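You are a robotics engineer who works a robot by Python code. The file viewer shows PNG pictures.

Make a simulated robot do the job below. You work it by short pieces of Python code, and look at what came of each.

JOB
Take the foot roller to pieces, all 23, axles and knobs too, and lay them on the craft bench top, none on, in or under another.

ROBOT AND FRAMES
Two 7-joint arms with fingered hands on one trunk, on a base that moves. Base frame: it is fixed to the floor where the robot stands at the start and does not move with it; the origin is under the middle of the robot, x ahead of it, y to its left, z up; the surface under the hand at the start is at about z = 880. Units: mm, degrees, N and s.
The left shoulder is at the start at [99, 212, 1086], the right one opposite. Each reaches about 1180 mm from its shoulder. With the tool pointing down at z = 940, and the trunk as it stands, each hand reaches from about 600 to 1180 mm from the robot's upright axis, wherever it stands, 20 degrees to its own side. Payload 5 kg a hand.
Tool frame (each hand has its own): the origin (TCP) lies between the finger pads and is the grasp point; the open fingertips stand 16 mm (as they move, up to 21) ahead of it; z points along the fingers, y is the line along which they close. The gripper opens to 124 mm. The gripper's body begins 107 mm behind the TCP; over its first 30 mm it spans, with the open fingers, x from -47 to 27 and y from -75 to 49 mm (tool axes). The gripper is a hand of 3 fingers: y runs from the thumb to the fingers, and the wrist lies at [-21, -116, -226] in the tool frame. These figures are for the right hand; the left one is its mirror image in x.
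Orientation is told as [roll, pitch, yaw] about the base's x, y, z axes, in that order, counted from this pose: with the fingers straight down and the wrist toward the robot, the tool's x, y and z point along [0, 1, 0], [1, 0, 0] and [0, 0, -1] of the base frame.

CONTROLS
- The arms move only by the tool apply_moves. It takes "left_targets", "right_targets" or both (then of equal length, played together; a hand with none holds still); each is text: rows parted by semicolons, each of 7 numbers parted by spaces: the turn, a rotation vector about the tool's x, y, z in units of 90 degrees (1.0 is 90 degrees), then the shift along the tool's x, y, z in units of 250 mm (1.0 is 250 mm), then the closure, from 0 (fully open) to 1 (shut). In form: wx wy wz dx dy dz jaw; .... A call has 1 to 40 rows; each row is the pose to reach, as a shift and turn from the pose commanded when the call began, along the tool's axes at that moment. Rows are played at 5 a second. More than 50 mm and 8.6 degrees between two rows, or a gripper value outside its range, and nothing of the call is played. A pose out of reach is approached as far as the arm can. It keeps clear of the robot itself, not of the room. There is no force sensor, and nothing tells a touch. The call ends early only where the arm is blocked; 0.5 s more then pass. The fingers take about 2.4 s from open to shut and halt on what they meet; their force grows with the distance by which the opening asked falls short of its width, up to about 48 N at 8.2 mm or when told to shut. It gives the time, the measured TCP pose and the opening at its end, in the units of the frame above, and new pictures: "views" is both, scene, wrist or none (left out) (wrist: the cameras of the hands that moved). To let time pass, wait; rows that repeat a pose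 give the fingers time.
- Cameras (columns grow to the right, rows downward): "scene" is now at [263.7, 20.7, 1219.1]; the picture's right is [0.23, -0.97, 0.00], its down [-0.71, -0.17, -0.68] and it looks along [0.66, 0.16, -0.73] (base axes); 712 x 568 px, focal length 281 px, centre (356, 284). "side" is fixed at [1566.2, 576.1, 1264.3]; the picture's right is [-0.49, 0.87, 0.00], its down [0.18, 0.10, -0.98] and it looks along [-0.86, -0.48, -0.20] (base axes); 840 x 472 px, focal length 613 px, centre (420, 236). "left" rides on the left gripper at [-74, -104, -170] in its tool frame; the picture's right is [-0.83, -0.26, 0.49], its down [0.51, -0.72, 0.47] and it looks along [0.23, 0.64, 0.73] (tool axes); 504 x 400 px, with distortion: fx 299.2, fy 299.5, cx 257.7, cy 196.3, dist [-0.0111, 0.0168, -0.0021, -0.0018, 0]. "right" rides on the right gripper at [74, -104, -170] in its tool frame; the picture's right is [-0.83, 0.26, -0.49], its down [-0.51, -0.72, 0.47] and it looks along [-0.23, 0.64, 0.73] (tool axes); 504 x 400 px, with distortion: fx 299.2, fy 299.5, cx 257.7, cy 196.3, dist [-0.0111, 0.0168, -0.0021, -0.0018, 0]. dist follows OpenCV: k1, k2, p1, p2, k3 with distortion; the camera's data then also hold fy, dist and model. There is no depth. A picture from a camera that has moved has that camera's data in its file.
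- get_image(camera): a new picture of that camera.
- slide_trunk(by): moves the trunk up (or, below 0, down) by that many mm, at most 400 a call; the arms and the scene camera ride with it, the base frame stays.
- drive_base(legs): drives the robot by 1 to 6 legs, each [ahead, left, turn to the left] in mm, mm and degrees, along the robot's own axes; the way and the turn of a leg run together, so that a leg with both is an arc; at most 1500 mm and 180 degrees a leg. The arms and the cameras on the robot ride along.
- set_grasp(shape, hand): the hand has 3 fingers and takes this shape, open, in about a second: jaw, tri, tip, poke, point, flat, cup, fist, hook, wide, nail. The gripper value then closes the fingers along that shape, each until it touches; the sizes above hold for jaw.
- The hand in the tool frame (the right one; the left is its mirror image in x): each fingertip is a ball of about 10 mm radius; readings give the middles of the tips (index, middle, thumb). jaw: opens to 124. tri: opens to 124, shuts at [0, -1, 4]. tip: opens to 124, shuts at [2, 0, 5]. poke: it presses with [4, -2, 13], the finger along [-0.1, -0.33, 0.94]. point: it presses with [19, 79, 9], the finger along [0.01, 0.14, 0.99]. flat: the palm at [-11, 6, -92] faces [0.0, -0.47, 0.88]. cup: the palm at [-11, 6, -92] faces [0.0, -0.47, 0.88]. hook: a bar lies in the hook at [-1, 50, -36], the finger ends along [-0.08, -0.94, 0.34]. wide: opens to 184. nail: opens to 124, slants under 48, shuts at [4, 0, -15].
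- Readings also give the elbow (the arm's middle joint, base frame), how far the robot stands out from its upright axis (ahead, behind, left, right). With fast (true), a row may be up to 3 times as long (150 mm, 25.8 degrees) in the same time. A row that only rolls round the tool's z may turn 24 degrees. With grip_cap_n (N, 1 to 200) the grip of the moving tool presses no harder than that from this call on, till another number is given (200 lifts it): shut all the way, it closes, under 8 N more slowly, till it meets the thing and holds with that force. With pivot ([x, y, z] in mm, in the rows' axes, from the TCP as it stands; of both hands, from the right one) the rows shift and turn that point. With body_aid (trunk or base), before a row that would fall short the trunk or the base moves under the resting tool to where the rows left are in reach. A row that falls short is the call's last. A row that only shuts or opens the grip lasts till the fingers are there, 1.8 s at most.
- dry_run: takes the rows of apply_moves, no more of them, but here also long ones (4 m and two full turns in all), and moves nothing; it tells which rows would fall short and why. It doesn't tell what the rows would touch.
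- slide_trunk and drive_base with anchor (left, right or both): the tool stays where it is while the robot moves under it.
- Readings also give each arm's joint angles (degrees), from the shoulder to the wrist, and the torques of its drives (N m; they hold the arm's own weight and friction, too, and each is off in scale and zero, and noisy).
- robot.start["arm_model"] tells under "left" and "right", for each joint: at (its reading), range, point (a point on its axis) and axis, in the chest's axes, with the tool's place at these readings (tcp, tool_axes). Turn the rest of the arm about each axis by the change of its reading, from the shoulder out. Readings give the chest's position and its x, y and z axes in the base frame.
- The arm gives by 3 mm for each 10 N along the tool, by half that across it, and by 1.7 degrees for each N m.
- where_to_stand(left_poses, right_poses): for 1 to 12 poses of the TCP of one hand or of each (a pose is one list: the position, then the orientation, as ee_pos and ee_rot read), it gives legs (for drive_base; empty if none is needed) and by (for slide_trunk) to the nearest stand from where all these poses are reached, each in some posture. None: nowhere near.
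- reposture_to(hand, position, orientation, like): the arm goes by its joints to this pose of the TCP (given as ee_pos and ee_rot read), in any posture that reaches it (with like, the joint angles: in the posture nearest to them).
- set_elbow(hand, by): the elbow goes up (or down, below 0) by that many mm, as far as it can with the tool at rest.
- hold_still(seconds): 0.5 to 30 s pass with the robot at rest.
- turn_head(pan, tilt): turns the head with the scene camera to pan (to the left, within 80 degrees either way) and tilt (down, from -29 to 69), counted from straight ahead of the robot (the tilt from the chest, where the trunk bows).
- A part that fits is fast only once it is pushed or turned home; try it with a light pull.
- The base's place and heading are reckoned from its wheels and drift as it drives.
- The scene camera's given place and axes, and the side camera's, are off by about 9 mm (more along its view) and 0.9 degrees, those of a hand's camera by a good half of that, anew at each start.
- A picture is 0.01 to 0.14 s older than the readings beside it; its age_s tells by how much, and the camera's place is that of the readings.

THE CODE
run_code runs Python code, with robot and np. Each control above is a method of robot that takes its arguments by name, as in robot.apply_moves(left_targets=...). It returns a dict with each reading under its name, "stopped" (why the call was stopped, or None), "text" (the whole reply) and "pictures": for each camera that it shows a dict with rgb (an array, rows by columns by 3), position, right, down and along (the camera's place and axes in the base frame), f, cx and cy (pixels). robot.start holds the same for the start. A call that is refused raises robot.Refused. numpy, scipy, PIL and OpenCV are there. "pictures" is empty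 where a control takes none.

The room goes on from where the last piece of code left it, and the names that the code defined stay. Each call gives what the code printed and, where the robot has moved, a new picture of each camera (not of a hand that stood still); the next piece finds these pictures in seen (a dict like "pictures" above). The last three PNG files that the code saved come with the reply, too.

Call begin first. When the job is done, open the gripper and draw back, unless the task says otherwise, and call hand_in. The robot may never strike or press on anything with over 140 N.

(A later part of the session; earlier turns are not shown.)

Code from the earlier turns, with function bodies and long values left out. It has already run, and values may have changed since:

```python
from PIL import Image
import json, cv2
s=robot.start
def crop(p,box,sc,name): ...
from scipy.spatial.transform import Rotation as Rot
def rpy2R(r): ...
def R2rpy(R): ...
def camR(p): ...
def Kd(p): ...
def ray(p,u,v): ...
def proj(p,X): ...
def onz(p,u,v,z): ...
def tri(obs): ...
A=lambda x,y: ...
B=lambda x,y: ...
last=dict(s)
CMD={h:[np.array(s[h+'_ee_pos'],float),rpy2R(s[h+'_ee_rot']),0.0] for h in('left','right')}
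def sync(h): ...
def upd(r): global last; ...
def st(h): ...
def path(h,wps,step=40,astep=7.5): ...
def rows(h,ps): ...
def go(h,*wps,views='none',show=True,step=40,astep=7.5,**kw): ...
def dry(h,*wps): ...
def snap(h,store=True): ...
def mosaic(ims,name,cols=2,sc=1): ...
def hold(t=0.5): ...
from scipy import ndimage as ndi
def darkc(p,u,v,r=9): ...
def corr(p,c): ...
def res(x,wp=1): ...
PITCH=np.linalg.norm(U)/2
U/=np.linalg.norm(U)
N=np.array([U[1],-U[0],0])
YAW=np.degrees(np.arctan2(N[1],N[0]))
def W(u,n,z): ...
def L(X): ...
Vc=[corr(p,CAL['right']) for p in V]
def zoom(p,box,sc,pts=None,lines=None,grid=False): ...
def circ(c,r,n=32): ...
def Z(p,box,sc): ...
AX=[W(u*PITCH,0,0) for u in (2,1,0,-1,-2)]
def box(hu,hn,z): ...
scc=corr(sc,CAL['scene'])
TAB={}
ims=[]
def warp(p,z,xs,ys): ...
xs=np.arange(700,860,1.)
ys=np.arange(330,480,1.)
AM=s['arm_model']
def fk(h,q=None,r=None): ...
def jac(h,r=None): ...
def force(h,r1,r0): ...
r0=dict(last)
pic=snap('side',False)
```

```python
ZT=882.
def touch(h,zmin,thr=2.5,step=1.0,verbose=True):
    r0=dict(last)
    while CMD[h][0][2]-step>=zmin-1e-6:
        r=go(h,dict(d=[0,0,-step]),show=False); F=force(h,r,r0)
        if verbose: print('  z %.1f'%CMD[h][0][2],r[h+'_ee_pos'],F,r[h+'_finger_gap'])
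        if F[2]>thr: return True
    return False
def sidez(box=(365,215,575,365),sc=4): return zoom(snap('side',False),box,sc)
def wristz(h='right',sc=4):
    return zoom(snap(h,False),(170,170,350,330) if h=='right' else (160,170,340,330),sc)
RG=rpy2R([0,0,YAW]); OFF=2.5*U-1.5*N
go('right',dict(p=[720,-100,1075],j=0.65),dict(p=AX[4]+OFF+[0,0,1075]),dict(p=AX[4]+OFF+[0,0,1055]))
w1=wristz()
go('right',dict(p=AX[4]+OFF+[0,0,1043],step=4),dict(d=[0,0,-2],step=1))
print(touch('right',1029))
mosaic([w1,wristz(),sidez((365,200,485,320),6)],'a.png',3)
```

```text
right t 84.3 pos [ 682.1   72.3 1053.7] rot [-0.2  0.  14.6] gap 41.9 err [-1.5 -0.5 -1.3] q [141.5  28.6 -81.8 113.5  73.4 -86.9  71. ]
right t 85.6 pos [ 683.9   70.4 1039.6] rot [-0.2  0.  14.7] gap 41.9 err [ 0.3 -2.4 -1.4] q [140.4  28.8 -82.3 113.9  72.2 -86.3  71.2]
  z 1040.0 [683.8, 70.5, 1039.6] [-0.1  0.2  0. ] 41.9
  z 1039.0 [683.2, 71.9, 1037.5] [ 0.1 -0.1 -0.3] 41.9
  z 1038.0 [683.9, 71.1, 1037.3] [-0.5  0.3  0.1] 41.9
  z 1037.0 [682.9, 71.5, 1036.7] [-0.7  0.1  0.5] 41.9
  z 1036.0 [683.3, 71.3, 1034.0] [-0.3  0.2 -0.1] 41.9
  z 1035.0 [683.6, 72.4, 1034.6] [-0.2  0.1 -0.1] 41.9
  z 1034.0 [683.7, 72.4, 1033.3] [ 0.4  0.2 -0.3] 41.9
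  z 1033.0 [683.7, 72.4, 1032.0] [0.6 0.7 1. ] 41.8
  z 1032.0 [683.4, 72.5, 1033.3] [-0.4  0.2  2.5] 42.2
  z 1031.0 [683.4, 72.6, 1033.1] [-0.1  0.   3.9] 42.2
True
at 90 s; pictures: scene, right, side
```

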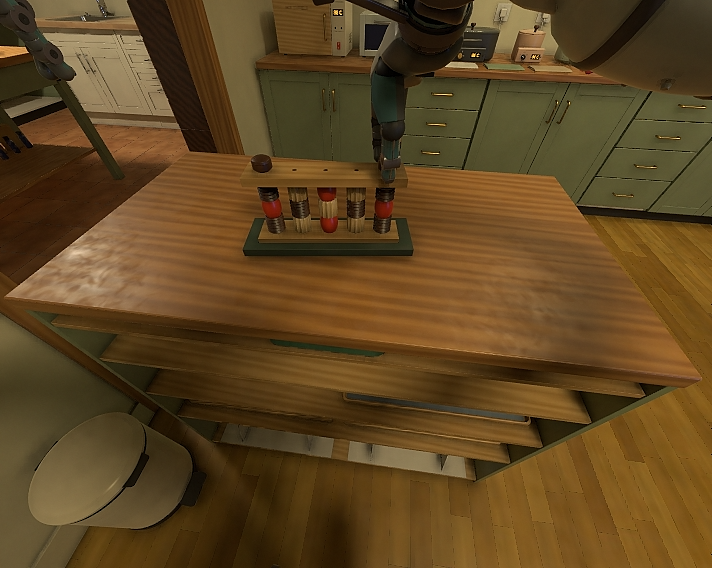

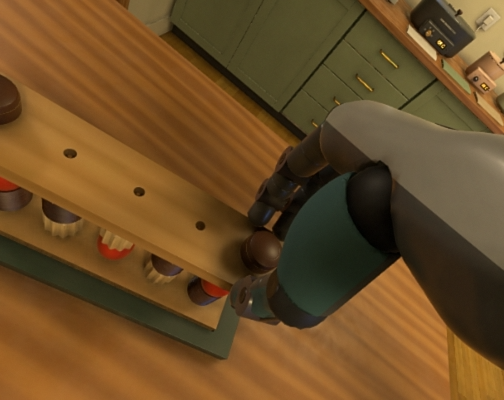

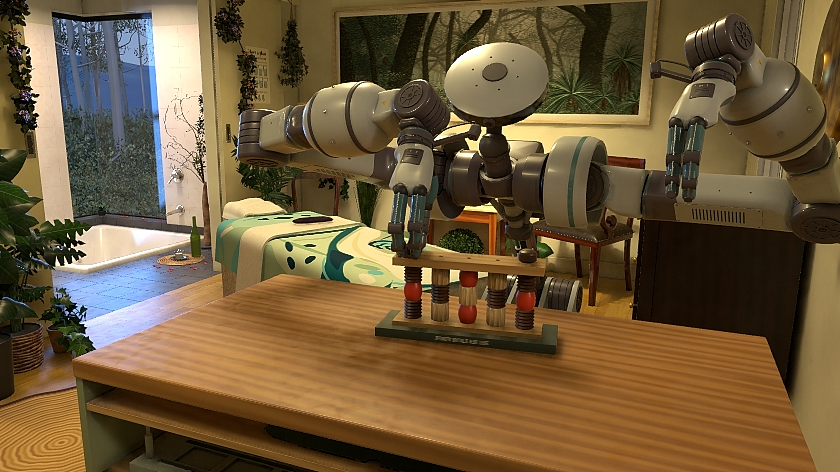

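```python
go('right',dict(p=AX[4]+OFF+[0,0,1035],step=2)); rfree=dict(last)
go('right',dict(j=1.0),grip_cap_n=30); print(last['right_fingertips'],force('right',last,rfree))
w0=wristz(sc=3);s0=sidez()
for i in range(8):
    r=go('right',dict(d=[0,0,1.0]),show=False);F=force('right',r,rfree); print(CMD['right'][0][2],r['right_ee_pos'],F,r['right_finger_gap'])
    if F[2]<-12: break
mosaic([w0,s0,wristz(sc=3),sidez()],'a.png',2)
```

```text
right t 90.9 pos [ 683.2   72.7 1034.1] rot [-0.2  0.1 14.5] gap 42.5 err [-0.4 -0.1 -0.9] q [139.9  28.7 -82.4 114.3  71.6 -86.3  71.6]
right t 92.5 pos [ 683.1   72.6 1034.2] rot [-0.2  0.1 14.5] gap 26.9 err [-0.5 -0.2 -0.8] q [139.9  28.7 -82.4 114.3  71.6 -86.3  71.6]
[[8.3, 28.3, 4.8], [-17.0, 22.3, 5.5], [-0.1, -21.0, 3.2]] [-1.1 -0.3 -0.7]
1036.0 [683.4, 74.3, 1034.5] [ 0.2 -0.6 -2.6] 21.5
1037.0 [683.1, 72.4, 1036.0] [-0.   0.7 -4.8] 20.3
1038.0 [683.3, 73.6, 1036.5] [-0.5  1.2 -4.9] 19.8
1039.0 [684.0, 74.2, 1037.1] [-0.1  1.5 -5.6] 19.4
1040.0 [684.1, 74.0, 1039.0] [-0.8  1.2 -5. ] 19.3
1041.0 [684.9, 74.8, 1039.0] [-0.3  2.  -6.3] 19.3
1042.0 [684.4, 74.6, 1039.2] [-0.9  3.1 -5.9] 19.3
1043.0 [684.8, 74.6, 1039.3] [-0.2  4.  -8.9] 19.3
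at 98 s; pictures: scene, right, side, a.png
```

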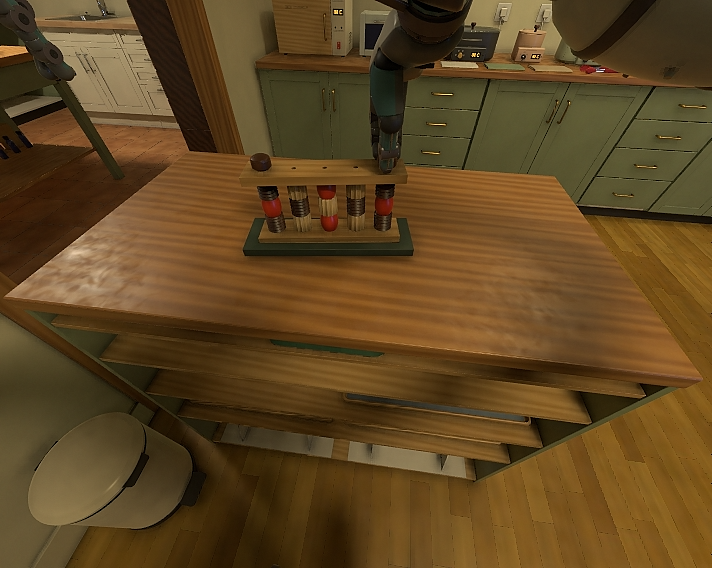

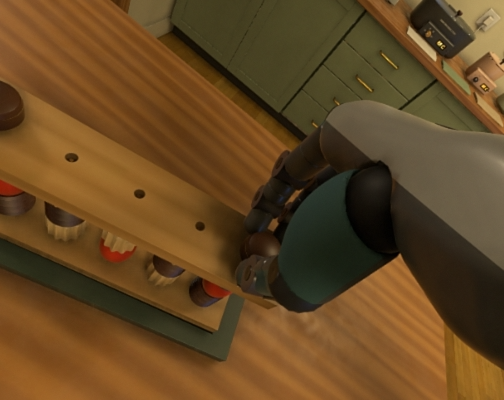

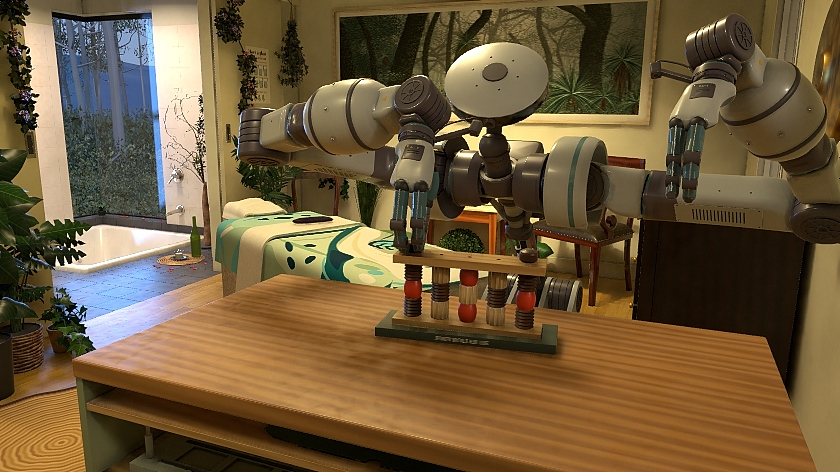

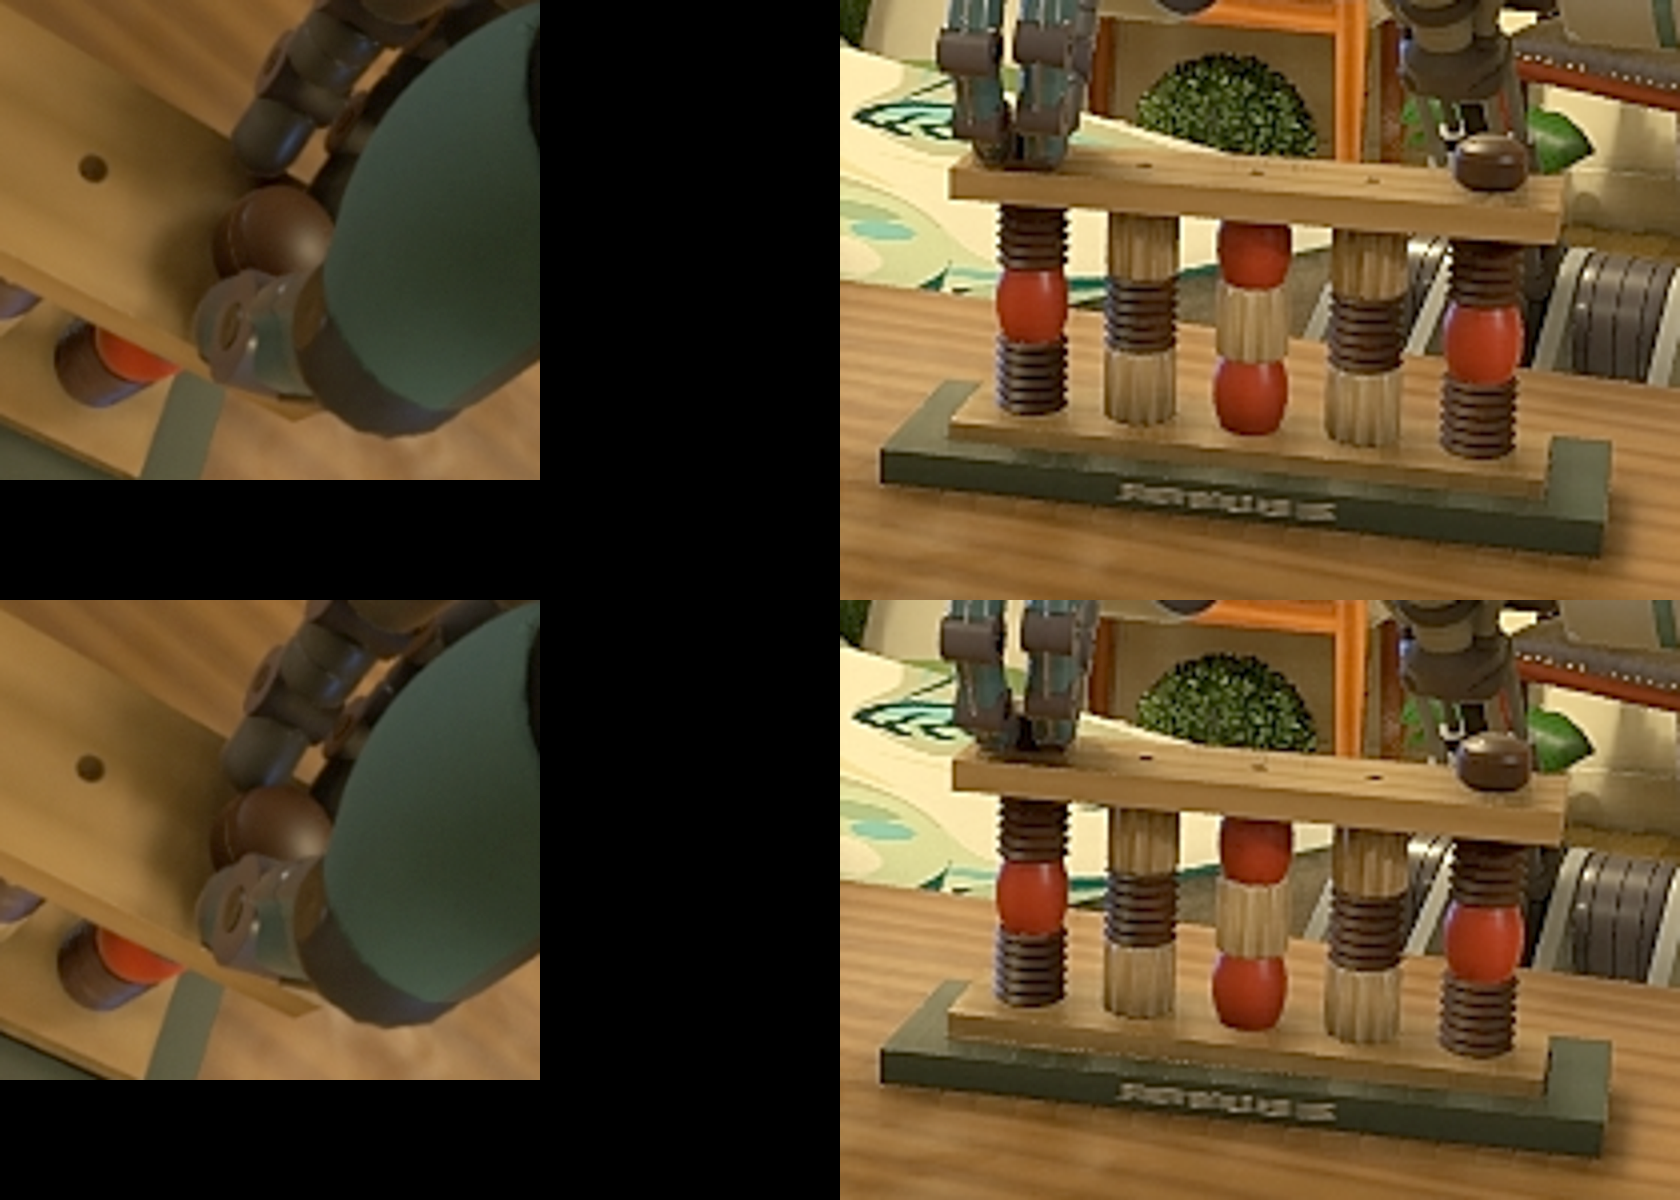

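```python
go('right',dict(p=AX[4]+OFF+[0,0,1035],step=1.5)); print(force('right',last,rfree),last['right_fingertips'])
go('right',dict(j=0.62)); go('right',dict(d=[0,0,35],step=8))
s1=sidez()
def offs(h,R):  # TCP offset from a round thing's centre, jaw shape
    sx=1 if h=='right' else -1
    return sx*2.5*R[:,0]-1.5*R[:,1]
RK=rpy2R([0,0,YAW+30])
go('right',dict(p=AX[4]+offs('right',RK)+[0,0,1070],R=RK))
upd(robot.set_grasp(shape='tip',hand='left')); CMD['left'][2]=0
RL=rpy2R([-28,0,YAW-15])
dry('left',dict(p=W(120,0,1130),R=RL),dict(p=W(-25,0,1070)),dict(p=W(-25,0,1030)))
go('left',dict(p=W(150,0,1130),R=RL,j=0.97))
mosaic([s1,snap('left',False)],'a.png')
```

```text
right t 99.5 pos [ 683.1   73.4 1036.2] rot [-0.2  0.  14.4] gap 19.7 err [-0.5  0.6  1.2] q [139.8  28.6 -82.1 114.2  71.5 -86.6  71.6]
[ 0.8 -0.9 -2.7] [[9.9, 20.4, 3.0], [-14.9, 21.4, 5.5], [0.7, -17.6, 2.2]]
right t 101.2 pos [ 683.4   75.  1035.7] rot [-0.2  0.  14.6] gap 50.3 err [-0.2  2.2  0.7] q [139.8  28.6 -82.1 114.1  71.6 -86.6  71.5]
right t 102.8 pos [ 684.1   72.1 1071.7] rot [-0.2  0.  14.6] gap 49.4 err [ 0.5 -0.7  1.7] q [143.1  28.2 -80.6 112.   75.2 -87.8  69.7]
right t 104.5 pos [ 683.3   71.4 1069.8] rot [ 0.  -0.2 44.7] gap 49.4 err [ 0.4 -0.1 -0.2] q [138.6  32.3 -75.6 109.7  85.1 -75.3  36.1]
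every row is in reach
left fingertips at the last pose, as now bent (base frame): [[739.0, 136.0, 1028.0], [664.0, 177.0, 1074.0], [596.0, 138.0, 1029.0]]
left t 107.9 pos [ 624.1  307.2 1129.5] rot [-28.   -0.1  -0.2] gap 55.2 err [ 1.  -0.6 -0.5] q [ 27.7 104.3  34.3 119.9 109.8 -58.4  48.7]
at 108 s; pictures: scene, right, left, side, a.png
```

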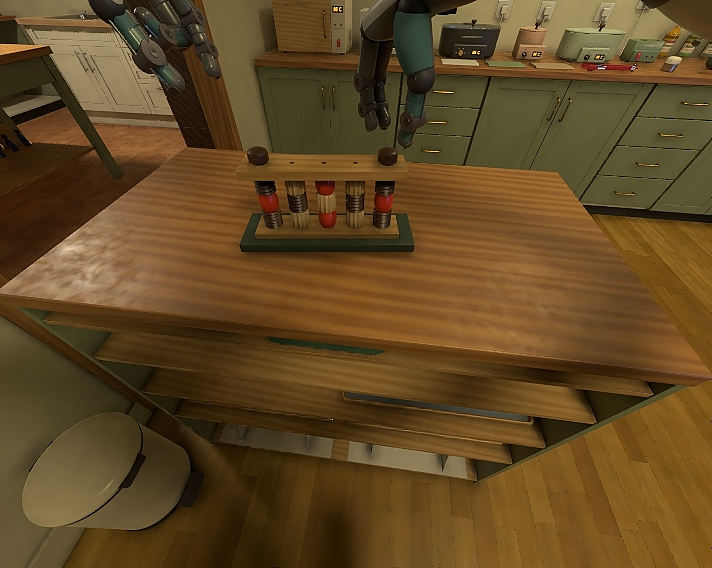

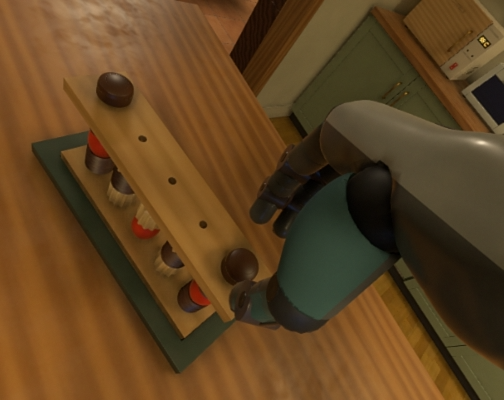

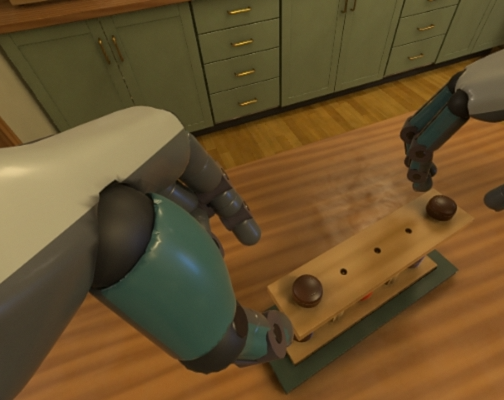

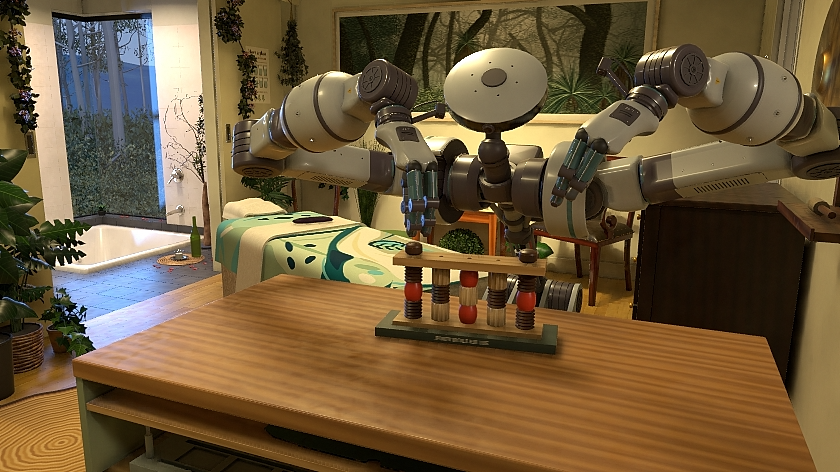

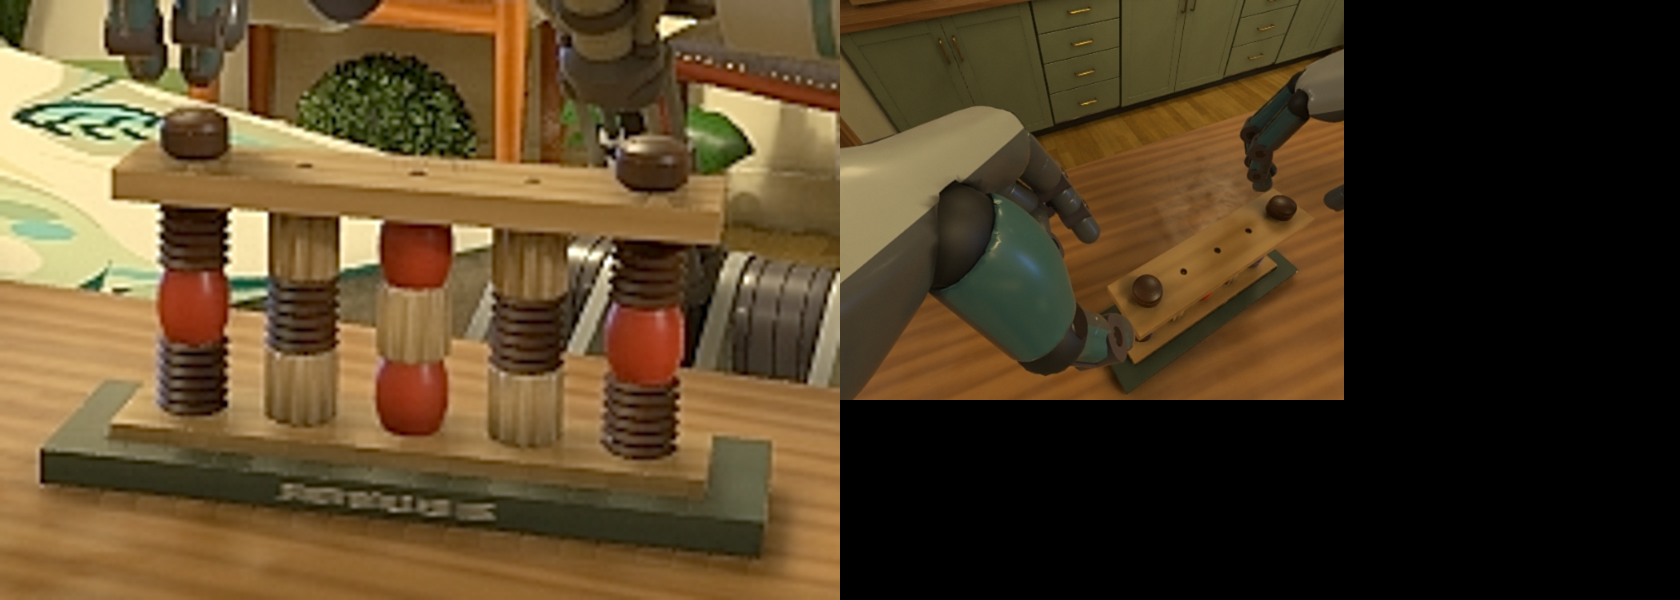

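```python
print('wall',onz(scc,65,565,0),onz(scc,150,420,0),onz(scc,150,385,0),'elbow',last['left_elbow'],last['chest position'],last['stands out'])
st('right')
go('left',dict(p=W(40,0,1085)),dict(p=W(-20,0,1055)))
print(last['left_elbow'],last['left_fingertips']);st('right')
go('right',dict(p=AX[4]+offs('right',RK)+[0,0,1050],j=0.65))
st('left')
Image.fromarray(sidez((340,40,640,360),4)).save('a.png')
```

```text
wall [  7.  852.3   0. ] [423.2 903.9   0. ] [ 546.4 1008.8    0. ] elbow [150.7, 671.0, 1201.8] [86.1, 0.1, 1082.8] [758.0, 299.0, 760.0, 520.0]
right t 107.9 pos [ 683.1   71.5 1069.9] rot [ 0.  -0.2 44.7] gap 49.4 err [ 0.2 -0.  -0.1] q [138.6  32.3 -75.6 109.7  85.1 -75.3  36.1]
left t 111.6 pos [ 668.1  144.7 1057.5] rot [-28.1  -0.1  -0.1] gap 4.8 err [1.6 1.2 2.5] q [ 12.4 126.4  35.7 125.6  97.  -34.7  74.4]
[251.9, 585.1, 1330.3] [[-2.8, 11.8, 5.5], [12.3, -4.1, -57.4], [-0.6, -12.8, 4.8]]
right t 111.6 pos [ 683.    71.7 1070. ] rot [ 0.  -0.2 44.7] gap 49.4 err [0.1 0.2 0. ] q [138.5  32.3 -75.6 109.7  85.1 -75.2  36.1]
right t 112.4 pos [ 682.8   70.4 1050.1] rot [ 0.  -0.2 44.7] gap 41.7 err [-0.1 -1.1  0.1] q [137.   32.7 -76.2 110.9  83.3 -74.4  36.7]
left t 112.4 pos [ 668.3  144.5 1057.3] rot [-28.   -0.1  -0.1] gap 4.8 err [1.8 1.  2.3] q [ 12.4 126.4  35.7 125.5  97.  -34.7  74.4]
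at 112 s; pictures: scene, right, left, side, a.png
```

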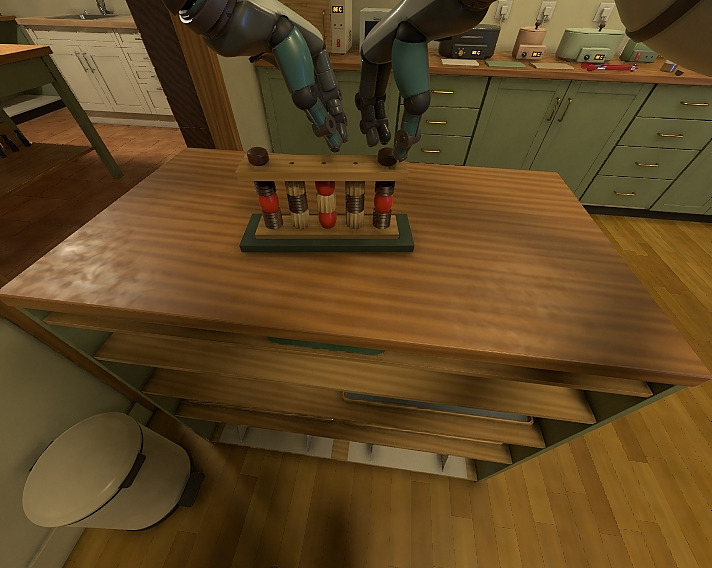

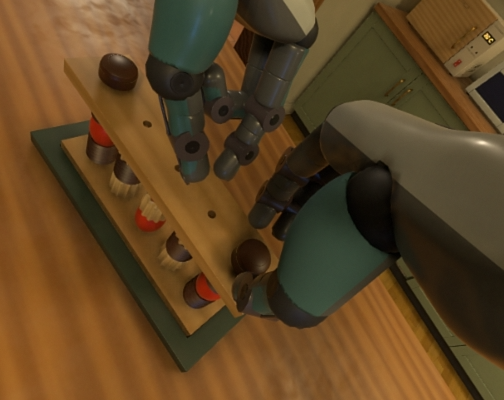

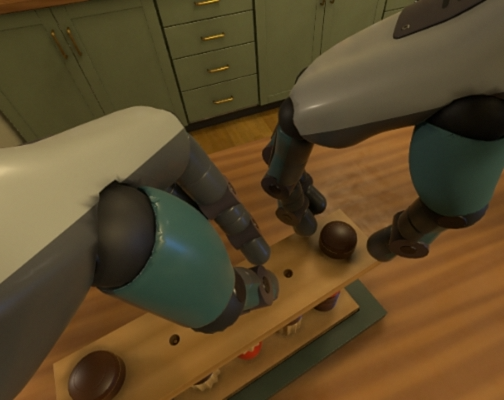

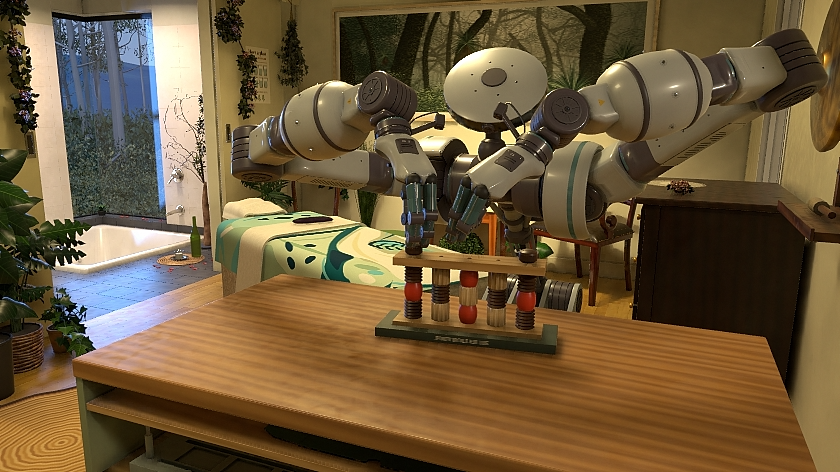

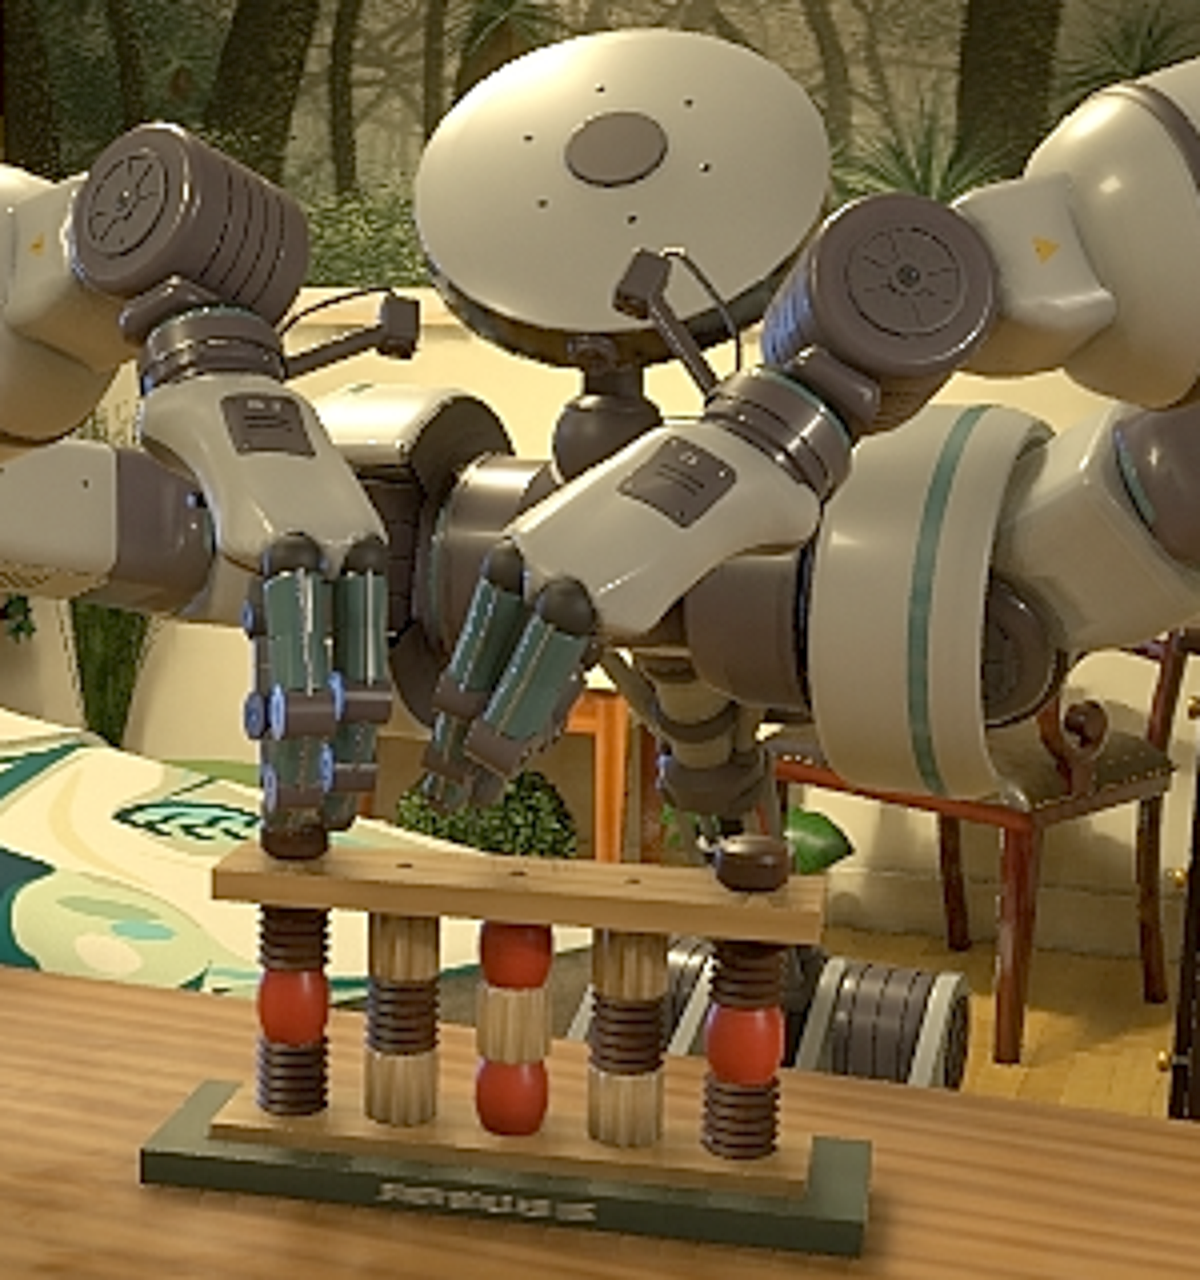

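```python
go('left',dict(p=W(-27,0,1042),step=5),dict(d=[0,0,-3],step=1)); lfree=dict(last)
touch('left',1022,thr=20,step=1.5)
print(last['left_fingertips'])
go('right',dict(p=AX[4]+offs('right',RK)+[0,0,1038],step=4),dict(d=[0,0,-3.5],step=1));rfree=dict(last)
go('right',dict(j=1.0),dict(n=6),grip_cap_n=40); print(last['right_fingertips'],force('right',last,rfree),force('left',last,lfree))
mosaic([wristz(),sidez()],'a.png')
```

```text
left t 114.1 pos [ 669.   137.2 1040. ] rot [-28.1  -0.1   0. ] gap 4.8 err [0.7 0.5 1. ] q [ 11.3 127.4  34.9 126.4  93.6 -32.9  77.8]
  z 1037.5 [669.7, 136.1, 1037.5] [-0.   0.4 -0.4] 4.8
  z 1036.0 [669.2, 137.2, 1036.4] [ 0.8 -0.3 -1.1] 4.8
  z 1034.5 [668.2, 136.8, 1035.1] [ 1.  -0.6 -1.2] 4.8
  z 1033.0 [669.7, 137.4, 1034.7] [ 1.3 -1.2 -0.3] 4.8
  z 1031.5 [669.3, 137.7, 1034.2] [ 0.2 -0.7  3.2] 4.8
  z 1030.0 [668.8, 136.4, 1034.2] [-1.  -0.9  5.7] 7.3
  z 1028.5 [668.8, 135.9, 1034.4] [-2.5  0.3  8.5] 6.8
  z 1027.0 [667.8, 137.0, 1033.2] [-2.  -0.5 13. ] 5.8
  z 1025.5 [668.0, 136.9, 1033.3] [-3.2  0.7 14.2] 5.8
  z 1024.0 [667.6, 137.0, 1033.2] [-2.9  1.6 18.7] 5.8
time: 120.0
left_ee_pos: [666.5, 136.5, 1034.5]
left_ee_rot: [-28.3, 0.0, -0.1]
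left_finger_gap: 3.3
left_shape: tip
left_fingertips: [[-2.8, 11.8, 5.5], [12.3, -4.1, -57.4], [-1.7, -11.1, 4.3]]
left_joint angles: [10.7, 127.4, 34.5, 126.6, 92.7, -32.1, 78.4]
left_joint torques: [7.93, 14.96, 4.37, -3.01, -0.29, -1.17, -0.23]
left_elbow: [261.4, 580.4, 1337.6]
right_ee_pos: [681.3, 70.1, 1052.1]
right_ee_rot: [0.1, -0.1, 44.6]
right_finger_gap: 42.0
right_shape: jaw
right_fingertips: [[8.0, 31.2, 4.5], [-14.9, 30.8, 4.8], [0.2, -32.8, 3.6]]
right_joint angles: [137.0, 32.6, -76.2, 110.6, 83.7, -74.5, 36.6]
right_joint torques: [39.73, 0.36, 17.37, -4.07, -0.39, 1.26, 0.22]
right_elbow: [517.3, -438.5, 1152.9]
left joints allow a turn about the tool's z of: [230.0, -130.0]
trunk travel left (down, up): [-259.0, 304.0]
robot x, y, heading: [3.3, 0.5, -0.0]
stands out: [755.0, 300.0, 674.0, 522.0]
chest position: [84.0, -1.6, 1083.2]
chest axes: [[0.8011, 0.0002, -0.5986], [-0.0001, 1.0, 0.0002], [0.5986, -0.0001, 0.8011]]
head pan, tilt: [13.6, 47.0]
Traceback (most recent call last):
  File "code17", line 3, in <module>
    touch('left',1022,thr=20,step=1.5)
    ~~~~~^^^^^^^^^^^^^^^^^^^^^^^^^^^^^
  File "code13", line 6, in touch
    r=go(h,dict(d=[0,0,-step]),show=False); F=force(h,r,r0)
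  File "code3", line 41, in go
    print(r['text']); sync(h); raise RuntimeError('move problem')
                               ^^^^^^^^^^^^^^^^^^^^^^^^^^^^^^^^^^
RuntimeError: move problem
at 120 s; pictures: scene, left, side
```

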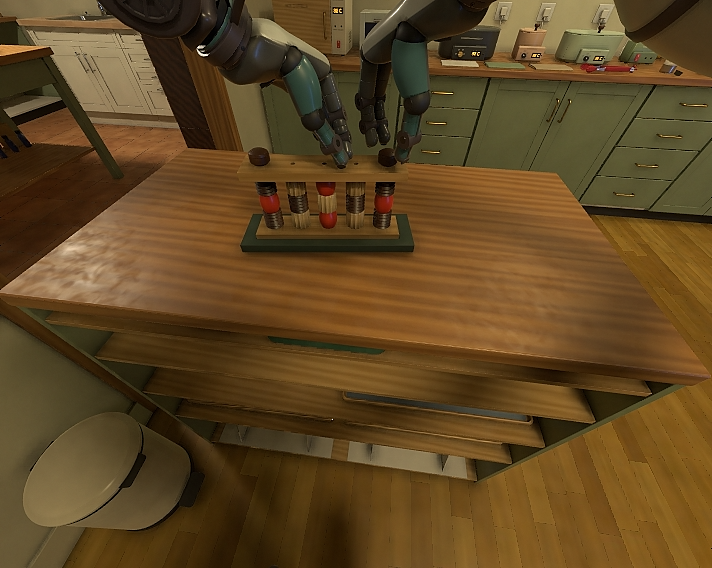

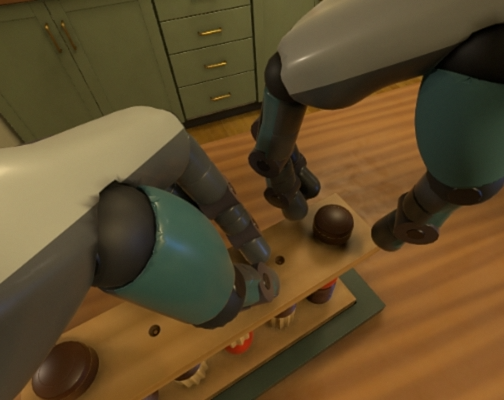

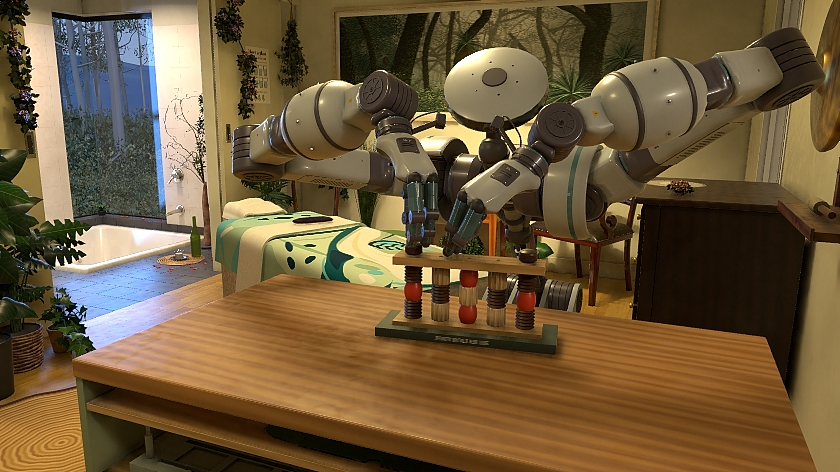

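```python
CMD['left']=[W(-27,0,1022.5),RL.copy(),0.97]
def go(h,*wps,views='none',show=True,step=40,astep=7.5,tol=25,**kw):
    ps=path(h,wps,step,astep)
    while ps:
        c,ps=ps[:40],ps[40:]
        a={h+'_targets':rows(h,c)}
        if views!='none' and not ps: a['views']=views
        r=upd(robot.apply_moves(**a,**kw))
        CMD[h]=[c[-1][0].copy(),c[-1][1].copy(),c[-1][2]]
        e=np.linalg.norm(np.array(r[h+'_ee_pos'])-CMD[h][0])
        if r.get('stopped') or e>tol or 'short' in r['text']:
            print(r['text']); raise RuntimeError('move problem')
    if show: st(h)
    return r
print(force('left',last,lfree))
go('right',dict(p=AX[4]+offs('right',RK)+[0,0,1038],step=4),dict(d=[0,0,-4.5],step=1));rfree=dict(last)
go('right',dict(j=1.0),dict(n=6),grip_cap_n=40); print(last['right_fingertips'],force('right',last,rfree),force('left',last,lfree))
mosaic([wristz(),sidez()],'a.png')
```

```text
[-3.7  2.1 21.7]
right t 122.6 pos [ 683.7   71.9 1035. ] rot [ 0.1 -0.1 44.6] gap 42.0 err [0.8 0.4 1.5] q [135.6  32.8 -76.7 111.2  82.2 -73.8  36.8]
right t 125.4 pos [ 681.    74.9 1034.4] rot [ 0.2 -0.1 45.4] gap 18.1 err [-1.9  3.4  0.9] q [135.5  32.6 -76.6 111.3  82.4 -73.5  36.4]
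[[4.2, 18.6, 3.9], [-17.2, 20.1, 4.5], [0.1, -19.1, 3.2]] [-5.2 11.3 -1.5] [-0.4 -3.2 21.5]
at 125 s; pictures: scene, right, side, a.png
```

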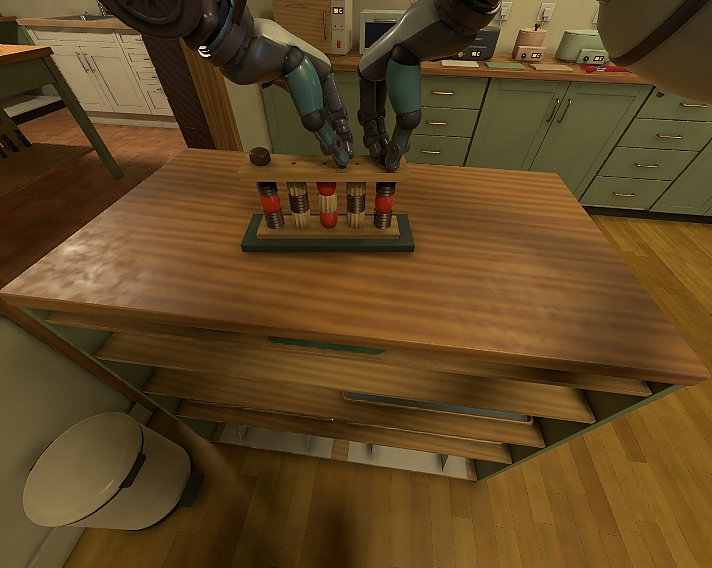

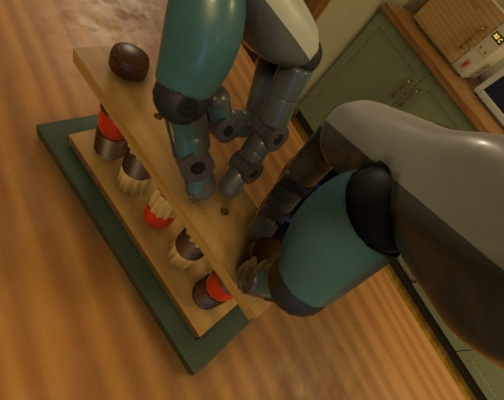

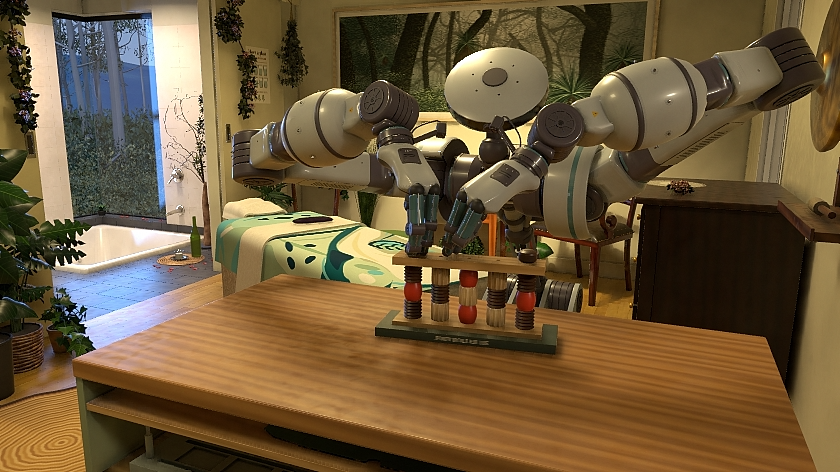

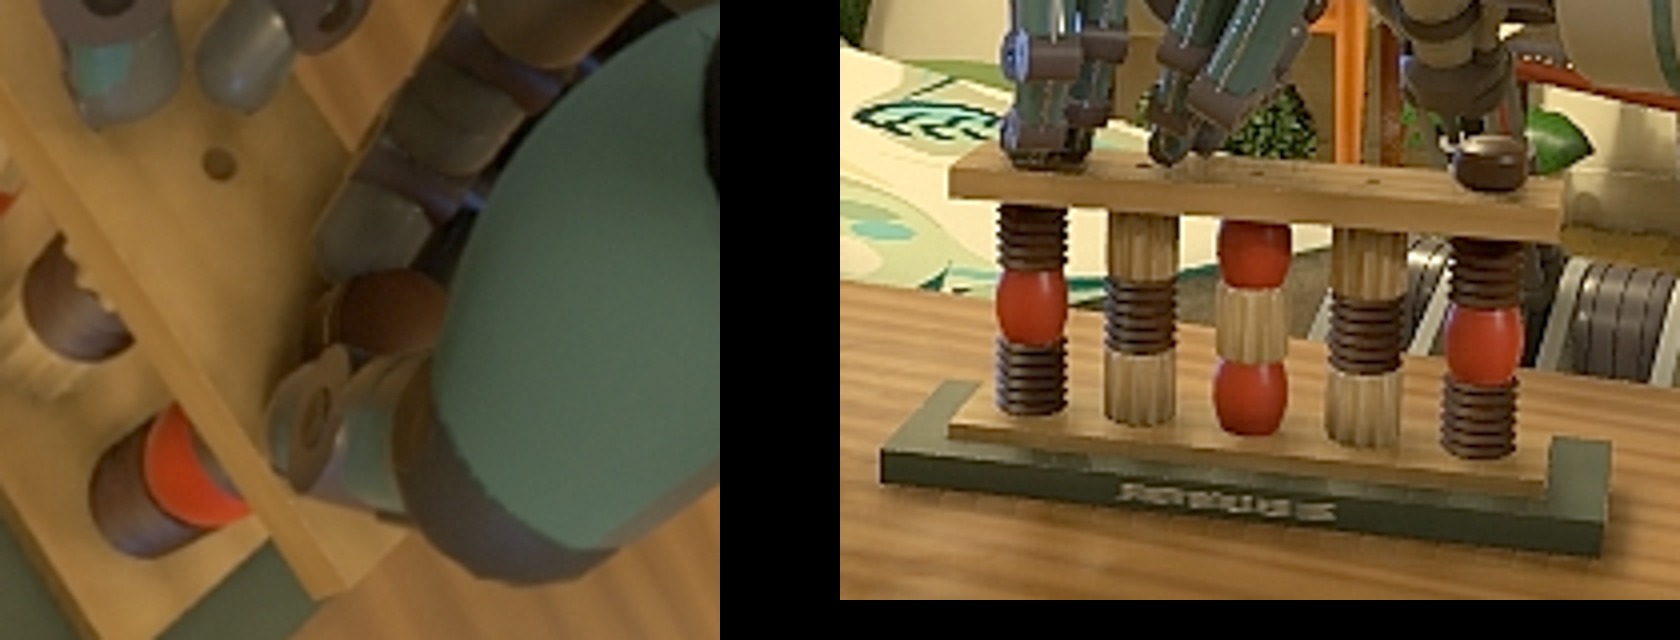

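```python
def relax(h,ref,n=3,g=0.3,tol=1.5):
    for i in range(n):
        F=force(h,last,ref)
        if np.hypot(*F[:2])<tol: break
        d=np.r_[F[:2]*g,0]; d*=min(1,3/np.linalg.norm(d)); go(h,dict(d=d),show=False)
    return force(h,last,ref)
print(relax('right',rfree),L(CMD['right'][0]))
for i in range(16):
    r=go('right',dict(d=[0,0,1.0]),show=False);F=force('right',r,rfree); print('%.1f'%CMD['right'][0][2],r['right_ee_pos'],F,r['right_finger_gap'],'| L',r['left_ee_pos'][2],force('left',r,lfree))
    if F[2]<-20: break
mosaic([wristz(),sidez()],'a.png')
```

```text
[-1.   3.7  0.8] [ -86.7   -3.5 1033.5]
1034.5 [680.0, 76.3, 1035.1] [-3.6 -0.4 -0.4] 16.0 | L 1034.6 [-0.9 -0.1 23.4]
1035.5 [675.8, 78.4, 1036.7] [-11.    3.1   3.1] 10.1 | L 1034.1 [ 1.3 -1.  20.1]
1036.5 [676.3, 78.4, 1037.3] [-9.   6.   2.5] 8.2 | L 1033.7 [ 0.9 -0.1 19.6]
1037.5 [676.8, 78.0, 1037.8] [-6.8  6.1  2.4] 7.3 | L 1033.6 [ 2.  -2.  18.9]
1038.5 [676.4, 81.1, 1037.7] [-11.7   8.5   0.8] 5.8 | L 1033.6 [ 2.3 -2.1 19.1]
1039.5 [676.3, 83.1, 1044.6] [-7.5 14.3  7.9] 4.4 | L 1034.2 [ 3.  -3.9 20.3]
1040.5 [675.8, 85.5, 1044.3] [-8.  15.4  8.4] 2.4 | L 1032.6 [-5.4 -0.2 16.3]
1041.5 [676.2, 85.4, 1044.4] [-8.9 16.3  5.3] 2.4 | L 1030.5 [-4.6  0.5 14.9]
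1042.5 [675.9, 85.6, 1044.6] [-6.6 15.   3. ] 2.3 | L 1030.7 [-3.4 -0.2 14.5]
1043.5 [676.1, 85.5, 1044.8] [-10.3  16.2   2. ] 2.2 | L 1032.8 [ 0.3 -2.2 17.4]
1044.5 [675.2, 85.4, 1045.5] [-8.3 17.9 -0.2] 1.6 | L 1034.3 [ 0.6 -3.5 19.8]
1045.5 [675.5, 85.4, 1045.9] [-10.3  17.9  -1.3] 1.9 | L 1034.6 [ 1.9 -4.6 20.4]
1046.5 [675.6, 85.4, 1046.0] [-10.7  17.9  -1.9] 1.8 | L 1034.5 [ 2.5 -5.3 21.4]
1047.5 [676.0, 84.1, 1046.5] [-11.   17.5  -2.9] 1.7 | L 1034.3 [ 2.5 -5.1 20.4]
1048.5 [676.0, 84.8, 1047.3] [-8.6 15.6 -5. ] 1.4 | L 1034.5 [ 2.1 -4.8 21.2]
1049.5 [676.2, 84.8, 1047.4] [-10.4  15.8  -6.1] 1.4 | L 1034.5 [ 2.7 -4.4 21.7]
at 138 s; pictures: scene, right, side, a.png
```

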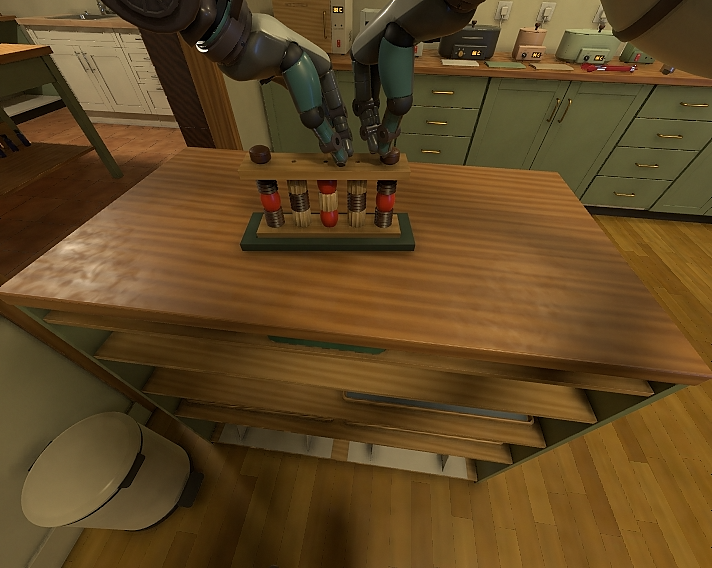

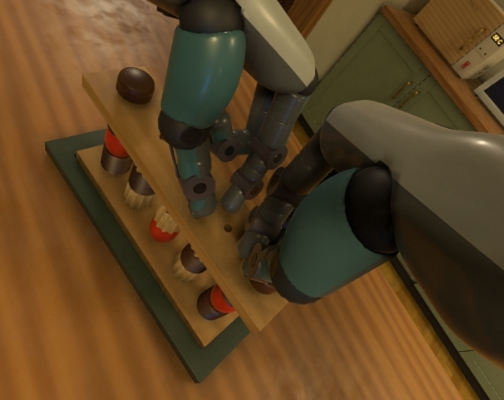

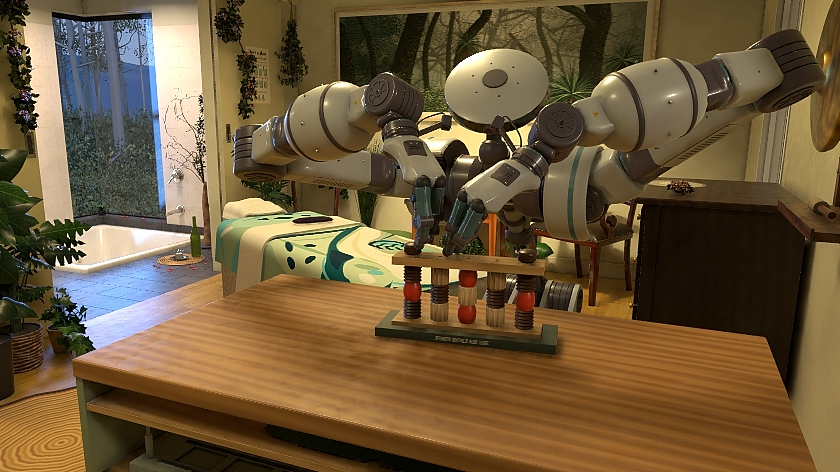

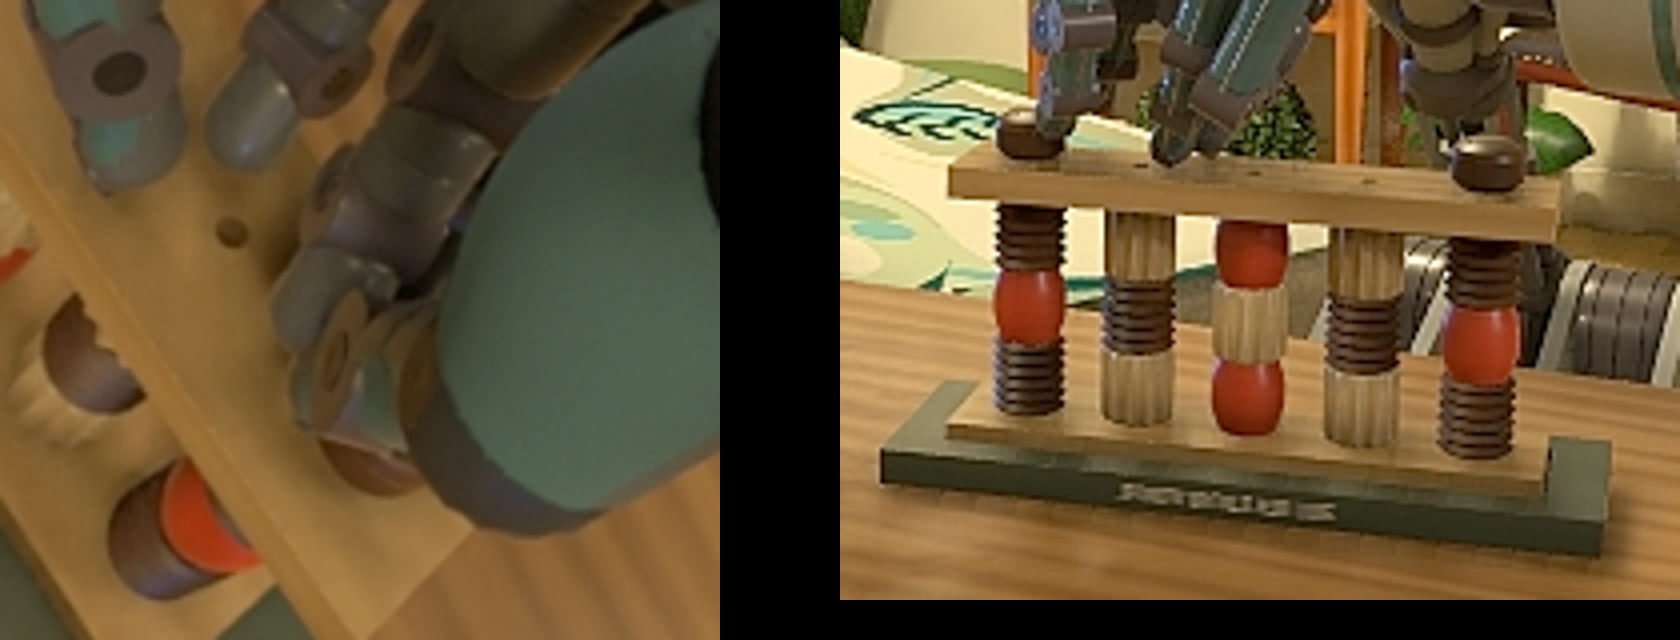

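```python
go('right',dict(j=0.7),dict(n=3)); go('right',dict(p=AX[4]+[0,0,1065],step=6),dict(p=W(-150,0,1085)))
print(force('left',last,lfree))
upd(robot.set_grasp(shape='tri',hand='right')); CMD['right'][2]=0
for j in (0.5,0.65,0.75,0.8,0.85):
    r=go('right',dict(j=j),dict(n=2),show=False); print(j,r['right_finger_gap'],r['right_fingertips'])
mosaic([wristz(),sidez()],'a.png')
```

```text
right t 139.5 pos [ 679.7   77.8 1049. ] rot [ 0.   0.  44.9] gap 35.1 err [-0.5 -0.3 -0.5] q [137.8  31.8 -76.7 110.3  83.8 -74.5  37. ]
right t 141.2 pos [ 700.3   18.9 1084.7] rot [ 0.  -0.1 44.9] gap 35.1 err [ 0.6  1.1 -0.3] q [138.4  36.9 -74.1 108.   88.4 -76.1  29.5]
[-1.4  0.9 22.2]
0.5 60.0 [[11.4, 39.6, 4.5], [-12.6, 40.9, 5.1], [0.9, -40.7, 4.3]]
0.65 40.8 [[12.0, 31.6, 5.4], [-12.1, 30.6, 5.0], [0.3, -32.2, 4.2]]
0.75 30.9 [[12.3, 24.9, 5.2], [-12.5, 24.8, 4.6], [0.9, -26.1, 3.6]]
0.8 24.1 [[11.8, 22.3, 5.6], [-11.8, 21.8, 5.2], [-0.2, -23.7, 1.4]]
0.85 18.1 [[12.0, 19.2, 4.6], [-13.3, 19.0, 5.1], [-0.9, -19.9, 3.0]]
at 149 s; pictures: scene, right, side, a.png
```

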